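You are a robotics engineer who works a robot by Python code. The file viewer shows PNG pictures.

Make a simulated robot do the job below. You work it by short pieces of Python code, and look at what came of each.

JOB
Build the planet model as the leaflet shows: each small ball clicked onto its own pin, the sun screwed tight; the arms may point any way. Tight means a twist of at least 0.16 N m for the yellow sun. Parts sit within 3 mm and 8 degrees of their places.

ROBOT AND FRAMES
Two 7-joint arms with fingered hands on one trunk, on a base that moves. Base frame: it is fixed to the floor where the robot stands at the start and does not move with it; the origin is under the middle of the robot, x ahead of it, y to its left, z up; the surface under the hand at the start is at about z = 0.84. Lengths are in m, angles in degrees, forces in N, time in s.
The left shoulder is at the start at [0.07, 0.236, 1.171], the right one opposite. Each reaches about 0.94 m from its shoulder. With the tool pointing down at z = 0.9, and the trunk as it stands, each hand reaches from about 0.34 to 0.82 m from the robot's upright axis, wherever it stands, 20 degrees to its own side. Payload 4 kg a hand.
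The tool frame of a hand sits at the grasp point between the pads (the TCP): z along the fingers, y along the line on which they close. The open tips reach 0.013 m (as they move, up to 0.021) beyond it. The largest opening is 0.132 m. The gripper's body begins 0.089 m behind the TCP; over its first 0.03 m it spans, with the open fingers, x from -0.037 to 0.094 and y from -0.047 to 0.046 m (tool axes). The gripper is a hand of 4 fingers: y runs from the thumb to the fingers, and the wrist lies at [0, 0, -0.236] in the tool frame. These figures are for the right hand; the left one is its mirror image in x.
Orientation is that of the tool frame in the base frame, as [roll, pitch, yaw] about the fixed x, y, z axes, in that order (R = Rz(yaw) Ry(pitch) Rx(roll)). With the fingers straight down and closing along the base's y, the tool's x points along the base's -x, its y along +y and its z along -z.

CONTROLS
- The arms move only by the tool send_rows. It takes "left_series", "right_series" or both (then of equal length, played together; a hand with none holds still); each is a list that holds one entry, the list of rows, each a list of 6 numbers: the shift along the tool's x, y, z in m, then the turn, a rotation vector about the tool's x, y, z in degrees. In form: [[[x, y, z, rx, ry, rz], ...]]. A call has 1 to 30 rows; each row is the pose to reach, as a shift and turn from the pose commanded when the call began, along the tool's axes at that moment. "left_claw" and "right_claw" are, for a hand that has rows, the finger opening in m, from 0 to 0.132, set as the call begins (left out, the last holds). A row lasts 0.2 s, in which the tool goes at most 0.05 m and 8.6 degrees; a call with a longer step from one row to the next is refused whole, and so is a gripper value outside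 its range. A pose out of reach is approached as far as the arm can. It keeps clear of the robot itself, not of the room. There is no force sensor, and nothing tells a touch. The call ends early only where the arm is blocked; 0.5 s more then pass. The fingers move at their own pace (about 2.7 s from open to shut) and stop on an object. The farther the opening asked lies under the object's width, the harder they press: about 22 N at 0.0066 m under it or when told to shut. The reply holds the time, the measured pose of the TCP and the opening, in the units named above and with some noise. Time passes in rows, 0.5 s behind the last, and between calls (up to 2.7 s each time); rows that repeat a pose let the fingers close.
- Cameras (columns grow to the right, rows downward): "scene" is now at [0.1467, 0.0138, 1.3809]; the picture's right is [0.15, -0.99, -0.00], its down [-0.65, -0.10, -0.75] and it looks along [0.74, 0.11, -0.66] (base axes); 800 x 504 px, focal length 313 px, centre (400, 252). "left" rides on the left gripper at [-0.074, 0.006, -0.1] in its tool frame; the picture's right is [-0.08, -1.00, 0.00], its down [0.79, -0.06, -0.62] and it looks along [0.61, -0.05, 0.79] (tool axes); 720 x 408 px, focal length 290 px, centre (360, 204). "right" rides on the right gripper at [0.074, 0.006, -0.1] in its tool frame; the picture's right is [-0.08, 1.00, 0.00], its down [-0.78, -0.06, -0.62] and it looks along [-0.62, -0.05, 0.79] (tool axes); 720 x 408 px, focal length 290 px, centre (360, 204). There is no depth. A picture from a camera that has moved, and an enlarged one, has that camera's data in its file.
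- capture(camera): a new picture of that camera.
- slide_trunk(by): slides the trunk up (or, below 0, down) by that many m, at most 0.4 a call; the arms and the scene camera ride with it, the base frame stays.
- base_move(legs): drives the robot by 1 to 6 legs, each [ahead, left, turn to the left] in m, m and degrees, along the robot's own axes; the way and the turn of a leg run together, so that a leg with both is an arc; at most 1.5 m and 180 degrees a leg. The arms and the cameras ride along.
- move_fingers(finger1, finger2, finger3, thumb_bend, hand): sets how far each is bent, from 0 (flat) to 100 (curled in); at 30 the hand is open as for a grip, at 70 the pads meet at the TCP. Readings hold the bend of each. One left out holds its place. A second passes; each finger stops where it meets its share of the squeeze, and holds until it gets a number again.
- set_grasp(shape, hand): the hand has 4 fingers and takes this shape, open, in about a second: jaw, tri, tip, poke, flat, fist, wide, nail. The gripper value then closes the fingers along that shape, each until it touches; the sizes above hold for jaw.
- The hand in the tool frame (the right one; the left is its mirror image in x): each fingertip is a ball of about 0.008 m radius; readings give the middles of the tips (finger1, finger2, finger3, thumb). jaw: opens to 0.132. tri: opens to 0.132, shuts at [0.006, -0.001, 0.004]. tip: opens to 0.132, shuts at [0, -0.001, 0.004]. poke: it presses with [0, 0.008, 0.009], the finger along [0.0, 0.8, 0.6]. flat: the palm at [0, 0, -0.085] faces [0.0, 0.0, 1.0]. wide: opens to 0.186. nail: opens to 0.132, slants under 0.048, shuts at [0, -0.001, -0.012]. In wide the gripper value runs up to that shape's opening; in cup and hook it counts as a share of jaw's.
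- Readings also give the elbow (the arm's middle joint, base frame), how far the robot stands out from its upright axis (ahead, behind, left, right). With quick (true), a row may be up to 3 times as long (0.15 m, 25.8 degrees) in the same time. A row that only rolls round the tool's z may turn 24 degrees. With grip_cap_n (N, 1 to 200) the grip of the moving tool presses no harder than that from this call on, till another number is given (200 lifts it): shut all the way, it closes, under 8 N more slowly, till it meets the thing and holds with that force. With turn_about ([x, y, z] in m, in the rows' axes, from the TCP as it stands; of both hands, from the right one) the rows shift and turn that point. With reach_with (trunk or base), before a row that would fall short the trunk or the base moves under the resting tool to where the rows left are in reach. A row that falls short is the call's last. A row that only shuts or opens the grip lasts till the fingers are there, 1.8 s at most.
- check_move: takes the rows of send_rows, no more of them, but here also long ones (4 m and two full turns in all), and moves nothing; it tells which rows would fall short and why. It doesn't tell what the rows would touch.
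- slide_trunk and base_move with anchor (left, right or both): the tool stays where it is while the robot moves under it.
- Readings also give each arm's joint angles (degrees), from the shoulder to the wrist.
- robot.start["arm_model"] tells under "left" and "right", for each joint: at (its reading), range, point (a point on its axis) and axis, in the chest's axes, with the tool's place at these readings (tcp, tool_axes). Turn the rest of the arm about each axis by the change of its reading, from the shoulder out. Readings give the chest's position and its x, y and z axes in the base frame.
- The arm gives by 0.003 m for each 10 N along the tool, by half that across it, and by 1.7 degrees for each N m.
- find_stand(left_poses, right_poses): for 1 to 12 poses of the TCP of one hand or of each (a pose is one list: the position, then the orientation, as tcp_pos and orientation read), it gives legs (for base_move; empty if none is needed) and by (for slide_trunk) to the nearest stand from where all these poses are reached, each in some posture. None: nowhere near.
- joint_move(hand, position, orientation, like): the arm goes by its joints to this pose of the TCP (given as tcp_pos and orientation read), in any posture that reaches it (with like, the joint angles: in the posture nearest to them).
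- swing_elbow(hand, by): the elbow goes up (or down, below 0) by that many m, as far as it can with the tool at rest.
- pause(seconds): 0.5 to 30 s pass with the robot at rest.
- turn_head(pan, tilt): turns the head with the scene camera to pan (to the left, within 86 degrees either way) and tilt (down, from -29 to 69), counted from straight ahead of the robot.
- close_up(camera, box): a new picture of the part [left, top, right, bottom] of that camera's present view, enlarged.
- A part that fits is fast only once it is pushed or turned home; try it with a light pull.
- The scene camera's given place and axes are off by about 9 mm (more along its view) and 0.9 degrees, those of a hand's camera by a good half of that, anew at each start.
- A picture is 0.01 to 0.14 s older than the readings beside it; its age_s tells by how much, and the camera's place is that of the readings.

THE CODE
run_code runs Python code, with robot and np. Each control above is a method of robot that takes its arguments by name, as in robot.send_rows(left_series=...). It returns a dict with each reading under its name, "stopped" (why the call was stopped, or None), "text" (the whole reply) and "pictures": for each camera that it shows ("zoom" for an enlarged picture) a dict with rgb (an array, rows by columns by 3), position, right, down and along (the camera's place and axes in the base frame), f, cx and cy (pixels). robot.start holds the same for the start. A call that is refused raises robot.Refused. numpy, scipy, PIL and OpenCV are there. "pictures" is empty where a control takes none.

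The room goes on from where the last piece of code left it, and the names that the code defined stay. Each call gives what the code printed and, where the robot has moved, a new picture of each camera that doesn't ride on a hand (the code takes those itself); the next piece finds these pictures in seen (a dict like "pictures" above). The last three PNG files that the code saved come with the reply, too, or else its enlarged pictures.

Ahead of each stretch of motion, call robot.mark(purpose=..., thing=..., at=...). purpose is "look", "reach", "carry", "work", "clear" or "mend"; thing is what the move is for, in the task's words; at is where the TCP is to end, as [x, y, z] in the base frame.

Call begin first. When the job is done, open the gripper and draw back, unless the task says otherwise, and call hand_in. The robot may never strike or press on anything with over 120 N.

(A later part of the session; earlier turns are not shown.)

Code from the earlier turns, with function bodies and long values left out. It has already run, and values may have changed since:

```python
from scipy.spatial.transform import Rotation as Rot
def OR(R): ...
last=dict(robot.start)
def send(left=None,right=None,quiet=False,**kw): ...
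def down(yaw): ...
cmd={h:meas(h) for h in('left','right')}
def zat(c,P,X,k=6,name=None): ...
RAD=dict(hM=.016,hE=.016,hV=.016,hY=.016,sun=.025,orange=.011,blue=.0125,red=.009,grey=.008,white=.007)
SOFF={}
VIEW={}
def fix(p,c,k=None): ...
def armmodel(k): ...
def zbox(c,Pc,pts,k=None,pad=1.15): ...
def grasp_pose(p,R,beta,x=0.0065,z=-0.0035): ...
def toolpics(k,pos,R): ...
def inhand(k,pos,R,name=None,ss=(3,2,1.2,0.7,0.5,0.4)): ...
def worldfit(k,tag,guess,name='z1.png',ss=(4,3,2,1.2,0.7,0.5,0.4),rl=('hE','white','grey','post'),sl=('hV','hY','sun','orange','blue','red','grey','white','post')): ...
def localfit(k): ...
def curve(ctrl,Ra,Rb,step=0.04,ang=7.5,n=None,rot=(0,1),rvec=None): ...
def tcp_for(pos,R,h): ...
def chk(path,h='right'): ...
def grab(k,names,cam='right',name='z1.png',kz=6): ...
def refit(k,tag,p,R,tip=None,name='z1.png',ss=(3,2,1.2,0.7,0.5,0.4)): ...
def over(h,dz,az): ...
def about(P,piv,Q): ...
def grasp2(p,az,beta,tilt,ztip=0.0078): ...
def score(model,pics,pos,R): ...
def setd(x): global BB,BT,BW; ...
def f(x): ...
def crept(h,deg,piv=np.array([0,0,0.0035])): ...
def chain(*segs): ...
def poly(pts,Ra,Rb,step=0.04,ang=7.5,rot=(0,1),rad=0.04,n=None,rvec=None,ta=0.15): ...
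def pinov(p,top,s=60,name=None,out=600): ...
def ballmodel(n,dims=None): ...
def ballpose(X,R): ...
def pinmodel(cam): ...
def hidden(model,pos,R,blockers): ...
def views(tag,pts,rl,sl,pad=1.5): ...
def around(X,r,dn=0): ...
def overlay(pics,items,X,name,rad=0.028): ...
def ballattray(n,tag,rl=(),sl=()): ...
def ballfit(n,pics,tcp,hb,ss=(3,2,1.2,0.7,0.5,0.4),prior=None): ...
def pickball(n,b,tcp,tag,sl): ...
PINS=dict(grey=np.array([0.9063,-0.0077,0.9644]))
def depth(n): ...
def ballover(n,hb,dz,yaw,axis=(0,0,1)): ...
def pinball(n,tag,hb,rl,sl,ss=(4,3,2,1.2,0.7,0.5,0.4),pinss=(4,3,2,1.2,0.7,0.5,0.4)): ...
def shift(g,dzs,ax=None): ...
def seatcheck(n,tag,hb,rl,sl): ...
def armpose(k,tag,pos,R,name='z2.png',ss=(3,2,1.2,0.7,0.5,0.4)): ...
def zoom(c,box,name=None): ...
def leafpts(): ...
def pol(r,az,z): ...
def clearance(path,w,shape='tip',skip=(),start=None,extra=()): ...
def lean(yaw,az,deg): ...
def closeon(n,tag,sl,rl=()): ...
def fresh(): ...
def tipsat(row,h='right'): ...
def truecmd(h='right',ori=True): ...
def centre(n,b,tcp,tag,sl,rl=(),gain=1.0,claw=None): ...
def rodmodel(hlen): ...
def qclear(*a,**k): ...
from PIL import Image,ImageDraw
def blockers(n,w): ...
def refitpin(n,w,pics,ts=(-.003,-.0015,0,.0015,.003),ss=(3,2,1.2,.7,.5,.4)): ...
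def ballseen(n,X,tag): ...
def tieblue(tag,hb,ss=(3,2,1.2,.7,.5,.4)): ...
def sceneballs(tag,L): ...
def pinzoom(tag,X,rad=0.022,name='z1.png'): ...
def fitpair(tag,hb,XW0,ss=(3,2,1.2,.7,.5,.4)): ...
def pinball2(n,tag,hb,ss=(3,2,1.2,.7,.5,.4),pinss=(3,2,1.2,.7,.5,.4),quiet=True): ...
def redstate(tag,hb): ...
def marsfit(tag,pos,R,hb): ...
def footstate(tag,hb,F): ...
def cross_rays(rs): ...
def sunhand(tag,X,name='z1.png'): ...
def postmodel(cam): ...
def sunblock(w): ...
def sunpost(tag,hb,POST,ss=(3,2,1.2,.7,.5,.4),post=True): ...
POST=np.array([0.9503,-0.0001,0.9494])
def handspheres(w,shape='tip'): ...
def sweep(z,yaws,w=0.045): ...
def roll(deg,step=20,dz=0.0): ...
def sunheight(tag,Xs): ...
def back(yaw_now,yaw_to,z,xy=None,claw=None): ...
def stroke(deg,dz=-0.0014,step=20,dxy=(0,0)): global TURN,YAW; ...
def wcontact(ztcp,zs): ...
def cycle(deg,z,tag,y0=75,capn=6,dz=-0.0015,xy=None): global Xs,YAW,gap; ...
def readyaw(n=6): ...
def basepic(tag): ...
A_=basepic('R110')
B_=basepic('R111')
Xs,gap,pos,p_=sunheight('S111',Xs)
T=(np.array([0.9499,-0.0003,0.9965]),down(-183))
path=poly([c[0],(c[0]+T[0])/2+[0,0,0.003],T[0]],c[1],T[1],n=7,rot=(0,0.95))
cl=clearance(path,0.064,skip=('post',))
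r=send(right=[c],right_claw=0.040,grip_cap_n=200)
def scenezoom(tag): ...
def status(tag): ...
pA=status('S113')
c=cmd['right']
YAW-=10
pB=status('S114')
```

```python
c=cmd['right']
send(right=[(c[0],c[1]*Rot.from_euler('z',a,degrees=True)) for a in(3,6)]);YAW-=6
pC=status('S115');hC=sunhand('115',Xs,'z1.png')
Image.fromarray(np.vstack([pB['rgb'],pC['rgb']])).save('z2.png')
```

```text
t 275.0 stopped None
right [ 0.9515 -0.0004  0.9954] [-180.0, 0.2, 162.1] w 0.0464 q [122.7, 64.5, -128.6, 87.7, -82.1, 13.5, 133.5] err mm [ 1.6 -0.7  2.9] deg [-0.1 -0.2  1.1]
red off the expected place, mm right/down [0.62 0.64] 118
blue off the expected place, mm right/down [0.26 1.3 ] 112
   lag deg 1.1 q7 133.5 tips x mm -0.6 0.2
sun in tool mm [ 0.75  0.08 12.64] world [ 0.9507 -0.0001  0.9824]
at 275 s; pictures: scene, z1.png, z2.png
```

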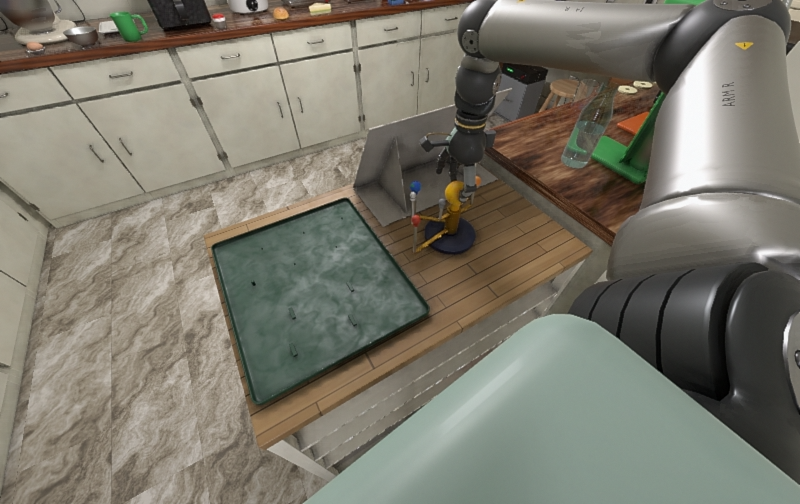

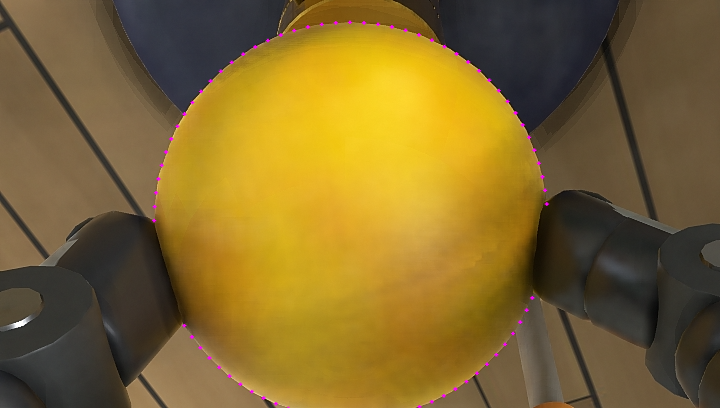

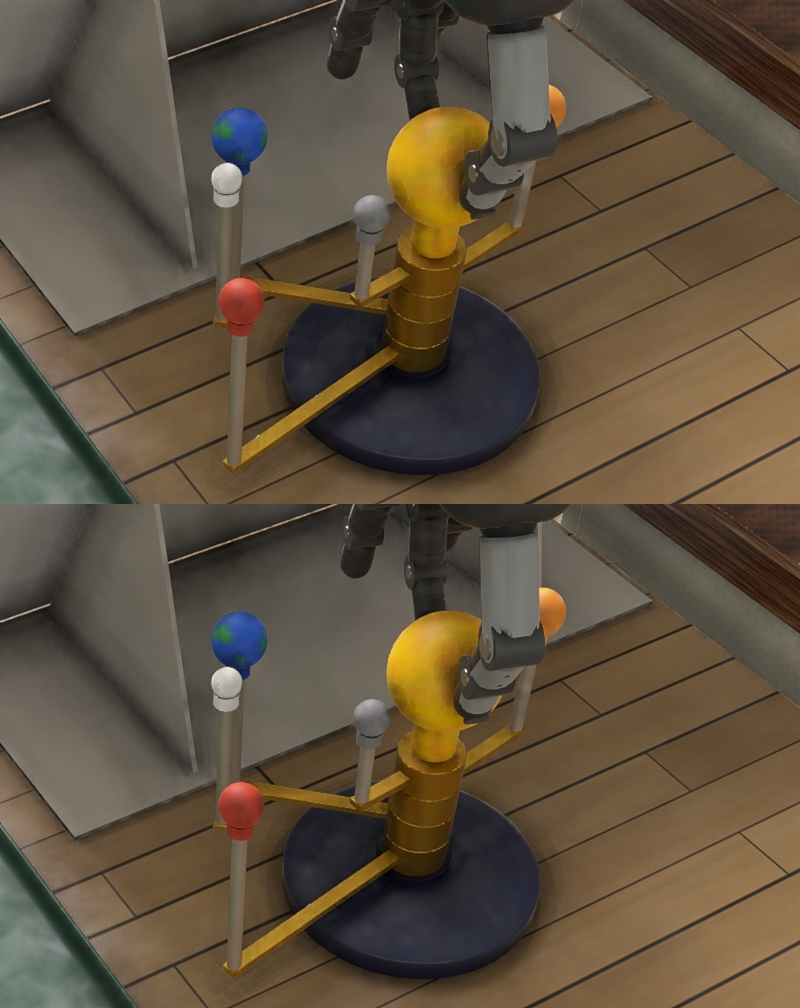

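```python
c=cmd['right'];best=None
for E_ in([0.93,-0.13,1.13],[0.90,-0.10,1.14],[0.93,-0.07,1.14],[0.95,-0.03,1.14]):
    up=[(c[0]+[0,0,0.010],c[1]),(c[0]+[0,0,0.03],c[1])]
    path=up+poly([up[-1][0],c[0]+[0,0,0.085],E_],c[1],lean(150,270,10),rot=(0.1,1),rad=0.05,ta=0.15)
    if chk(path): best=E_;break
cl=clearance(path,0.07,skip=('post',),extra=[('sun',Xs,RAD['sun'])]);print(best)
if best and cl>0.003:
    robot.mark(purpose='clear',thing='yellow sun',at=best)
    r=send(right=[c],right_claw=0.072);print('lag after',r['right_orientation'][2]-OR(c[1])[2])
    if r['right_gripper_width']>0.064: send(right=path,right_claw=0.09)
```

```text
8 rows: right hand would fall short: row 5, 6, 7, 8 (row 5: joint 3, 5 at its end (1 is at the shoulder); short by 0.022 m and 2.0 degrees; another posture of the arm reaches the last pose; with reach_with the robot looks for a place from which the rows are in reach)
8 rows: right hand would fall short: row 5, 6, 7, 8 (row 5: joint 3, 5 at its end (1 is at the shoulder); short by 0.006 m and 1.0 degrees; another posture of the arm reaches the last pose; with reach_with the robot looks for a place from which the rows are in reach)
7 rows: right hand would fall short: row 5, 6, 7 (row 5: joint 3, 5 at its end (1 is at the shoulder); short by 0.012 m and 1.0 degrees; another posture of the arm reaches the last pose; with reach_with the robot looks for a place from which the rows are in reach)
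6 rows: right hand would fall short: row 5, 6 (row 5: joint 3, 5 at its end (1 is at the shoulder); short by 0.012 m and 2.0 degrees; another posture of the arm reaches the last pose; with reach_with the robot looks for a place from which the rows are in reach)
clear mm (row, sphere): {'sun': (7, 0, 6), 'grey': (29, 0, 6), 'orange': (34, 0, 14), 'pin grey': (40, 0, 6), 'pin orange': (48, 0, 14)}
None
at 275 s; pictures: scene
```

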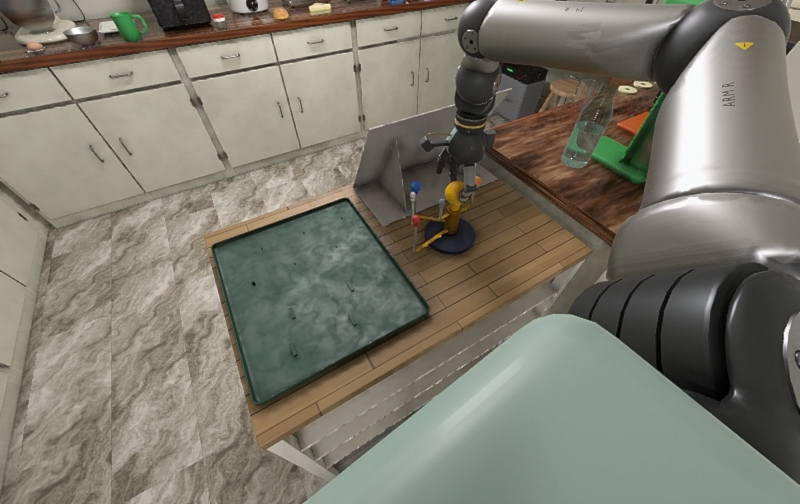

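```python
c=cmd['right'];best=None
for E_,t_ in(([0.90,-0.11,1.12],35),([0.88,-0.09,1.12],30),([0.86,-0.06,1.12],25),([0.92,-0.05,1.11],25),([0.80,-0.04,1.10],20)):
    up=[(c[0]+[0,0,0.010],c[1]),(c[0]+[0,0,0.028],c[1])]
    path=up+poly([up[-1][0],c[0]+[0,0,0.075],E_],c[1],lean(161,250,t_),rot=(0.0,0.85),rad=0.04,ta=0.15)
    if chk(path): best=E_;break
cl=clearance(path,0.07,skip=('post',),extra=[('sun',Xs,RAD['sun'])]);print(best)
if best and cl>0.003:
    robot.mark(purpose='clear',thing='yellow sun',at=best)
    r=send(right=[c],right_claw=0.072);print('lag after',r['right_orientation'][2]-OR(c[1])[2])
    if r['right_gripper_width']>0.064: send(right=path,right_claw=0.09)
```

```text
9 rows: right hand would fall short: row 6, 7, 8, 9 (row 6: joint 3, 5 at its end (1 is at the shoulder); short by 0.023 m and 5.0 degrees; the last pose is in reach with the trunk moved by -0.05 m; with reach_with the robot looks for a place from which the rows are in reach)
8 rows: right hand would fall short: row 6, 7, 8 (row 6: joint 3, 5 at its end (1 is at the shoulder); short by 0.023 m and 5.0 degrees; another posture of the arm reaches the last pose; with reach_with the robot looks for a place from which the rows are in reach)
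7 rows: every row is in reach
clear mm (row, sphere): {'sun': (7, 0, 6), 'grey': (29, 0, 6), 'orange': (34, 0, 14), 'pin grey': (40, 0, 6), 'pin orange': (48, 0, 14)}
[0.86, -0.06, 1.12]
t 276.7 stopped None
right [ 0.95   -0.0004  0.9927] [-179.9, 0.1, 161.3] w 0.071 q [122.4, 64.7, -128.5, 87.9, -81.8, 13.4, 134.5] err mm [ 0.1 -0.7  0.2] deg [-0.1 -0.1  0.3]
lag after 0.29999999999998295
t 278.7 stopped None
right [ 0.8604 -0.06    1.1195] [155.3, 0.6, 160.6] w 0.0849 q [162.2, 67.5, -142.3, 132.0, -84.1, 3.4, 169.7] err mm [ 0.4  0.  -0.5] deg [-0.3 -0.1 -0.3]
at 279 s; pictures: scene
```

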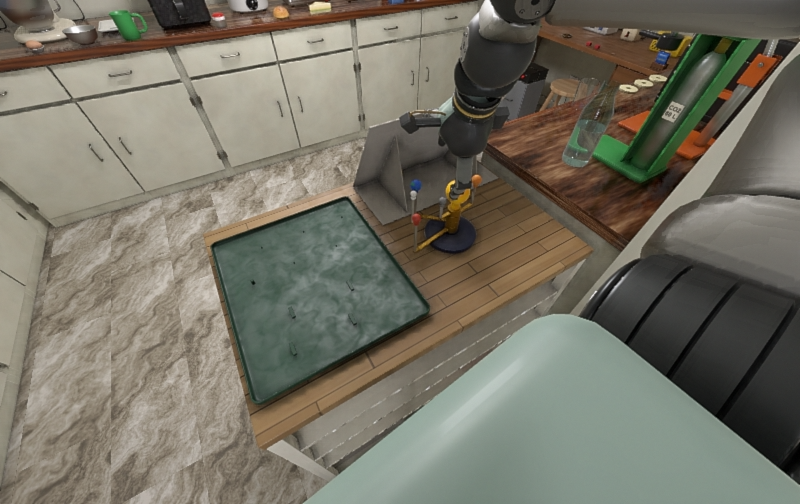

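```python
p=scenezoom('S116')
for n in('grey','orange','white','blue','red'): ballseen(n,PINS[n]+[0,0,depth(n)],'S116')
Image.fromarray(p['rgb']).save('z1.png')
grab('R116',[],name=None);full=fix(VIEW['R116']['full'],'right','R116')
z_=zbox('right',full,[np.array([x,y,z]) for x in(0.80,1.04) for y in(-0.07,0.09) for z in(0.85,1.01)],'R116',1.0);Image.fromarray(z_['rgb']).save('z2.png')
print(last['right_gripper_width'],last['left_gripper_width'])
```

```text
grey off the expected place, mm right/down [-1.15 -1.09] 94
orange off the expected place, mm right/down [1.58 0.56] 111
white off the expected place, mm right/down [0.68 1.51] 105
blue off the expected place, mm right/down [0.41 1.34] 115
red off the expected place, mm right/down [0.69 0.66] 119
0.0849 0.132
at 279 s; pictures: z1.png, z2.png
```

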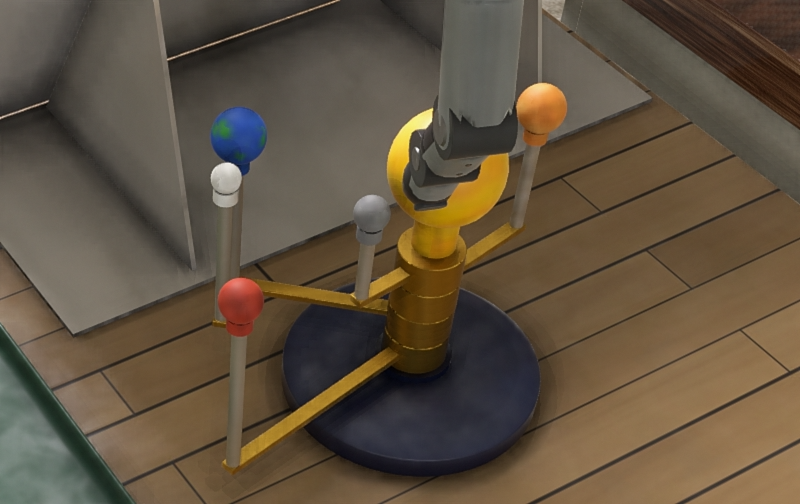

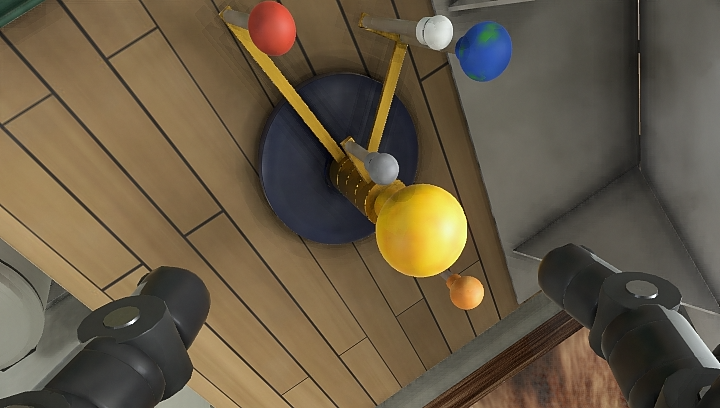

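Request:
hand_in()

```text
Handed in.
```

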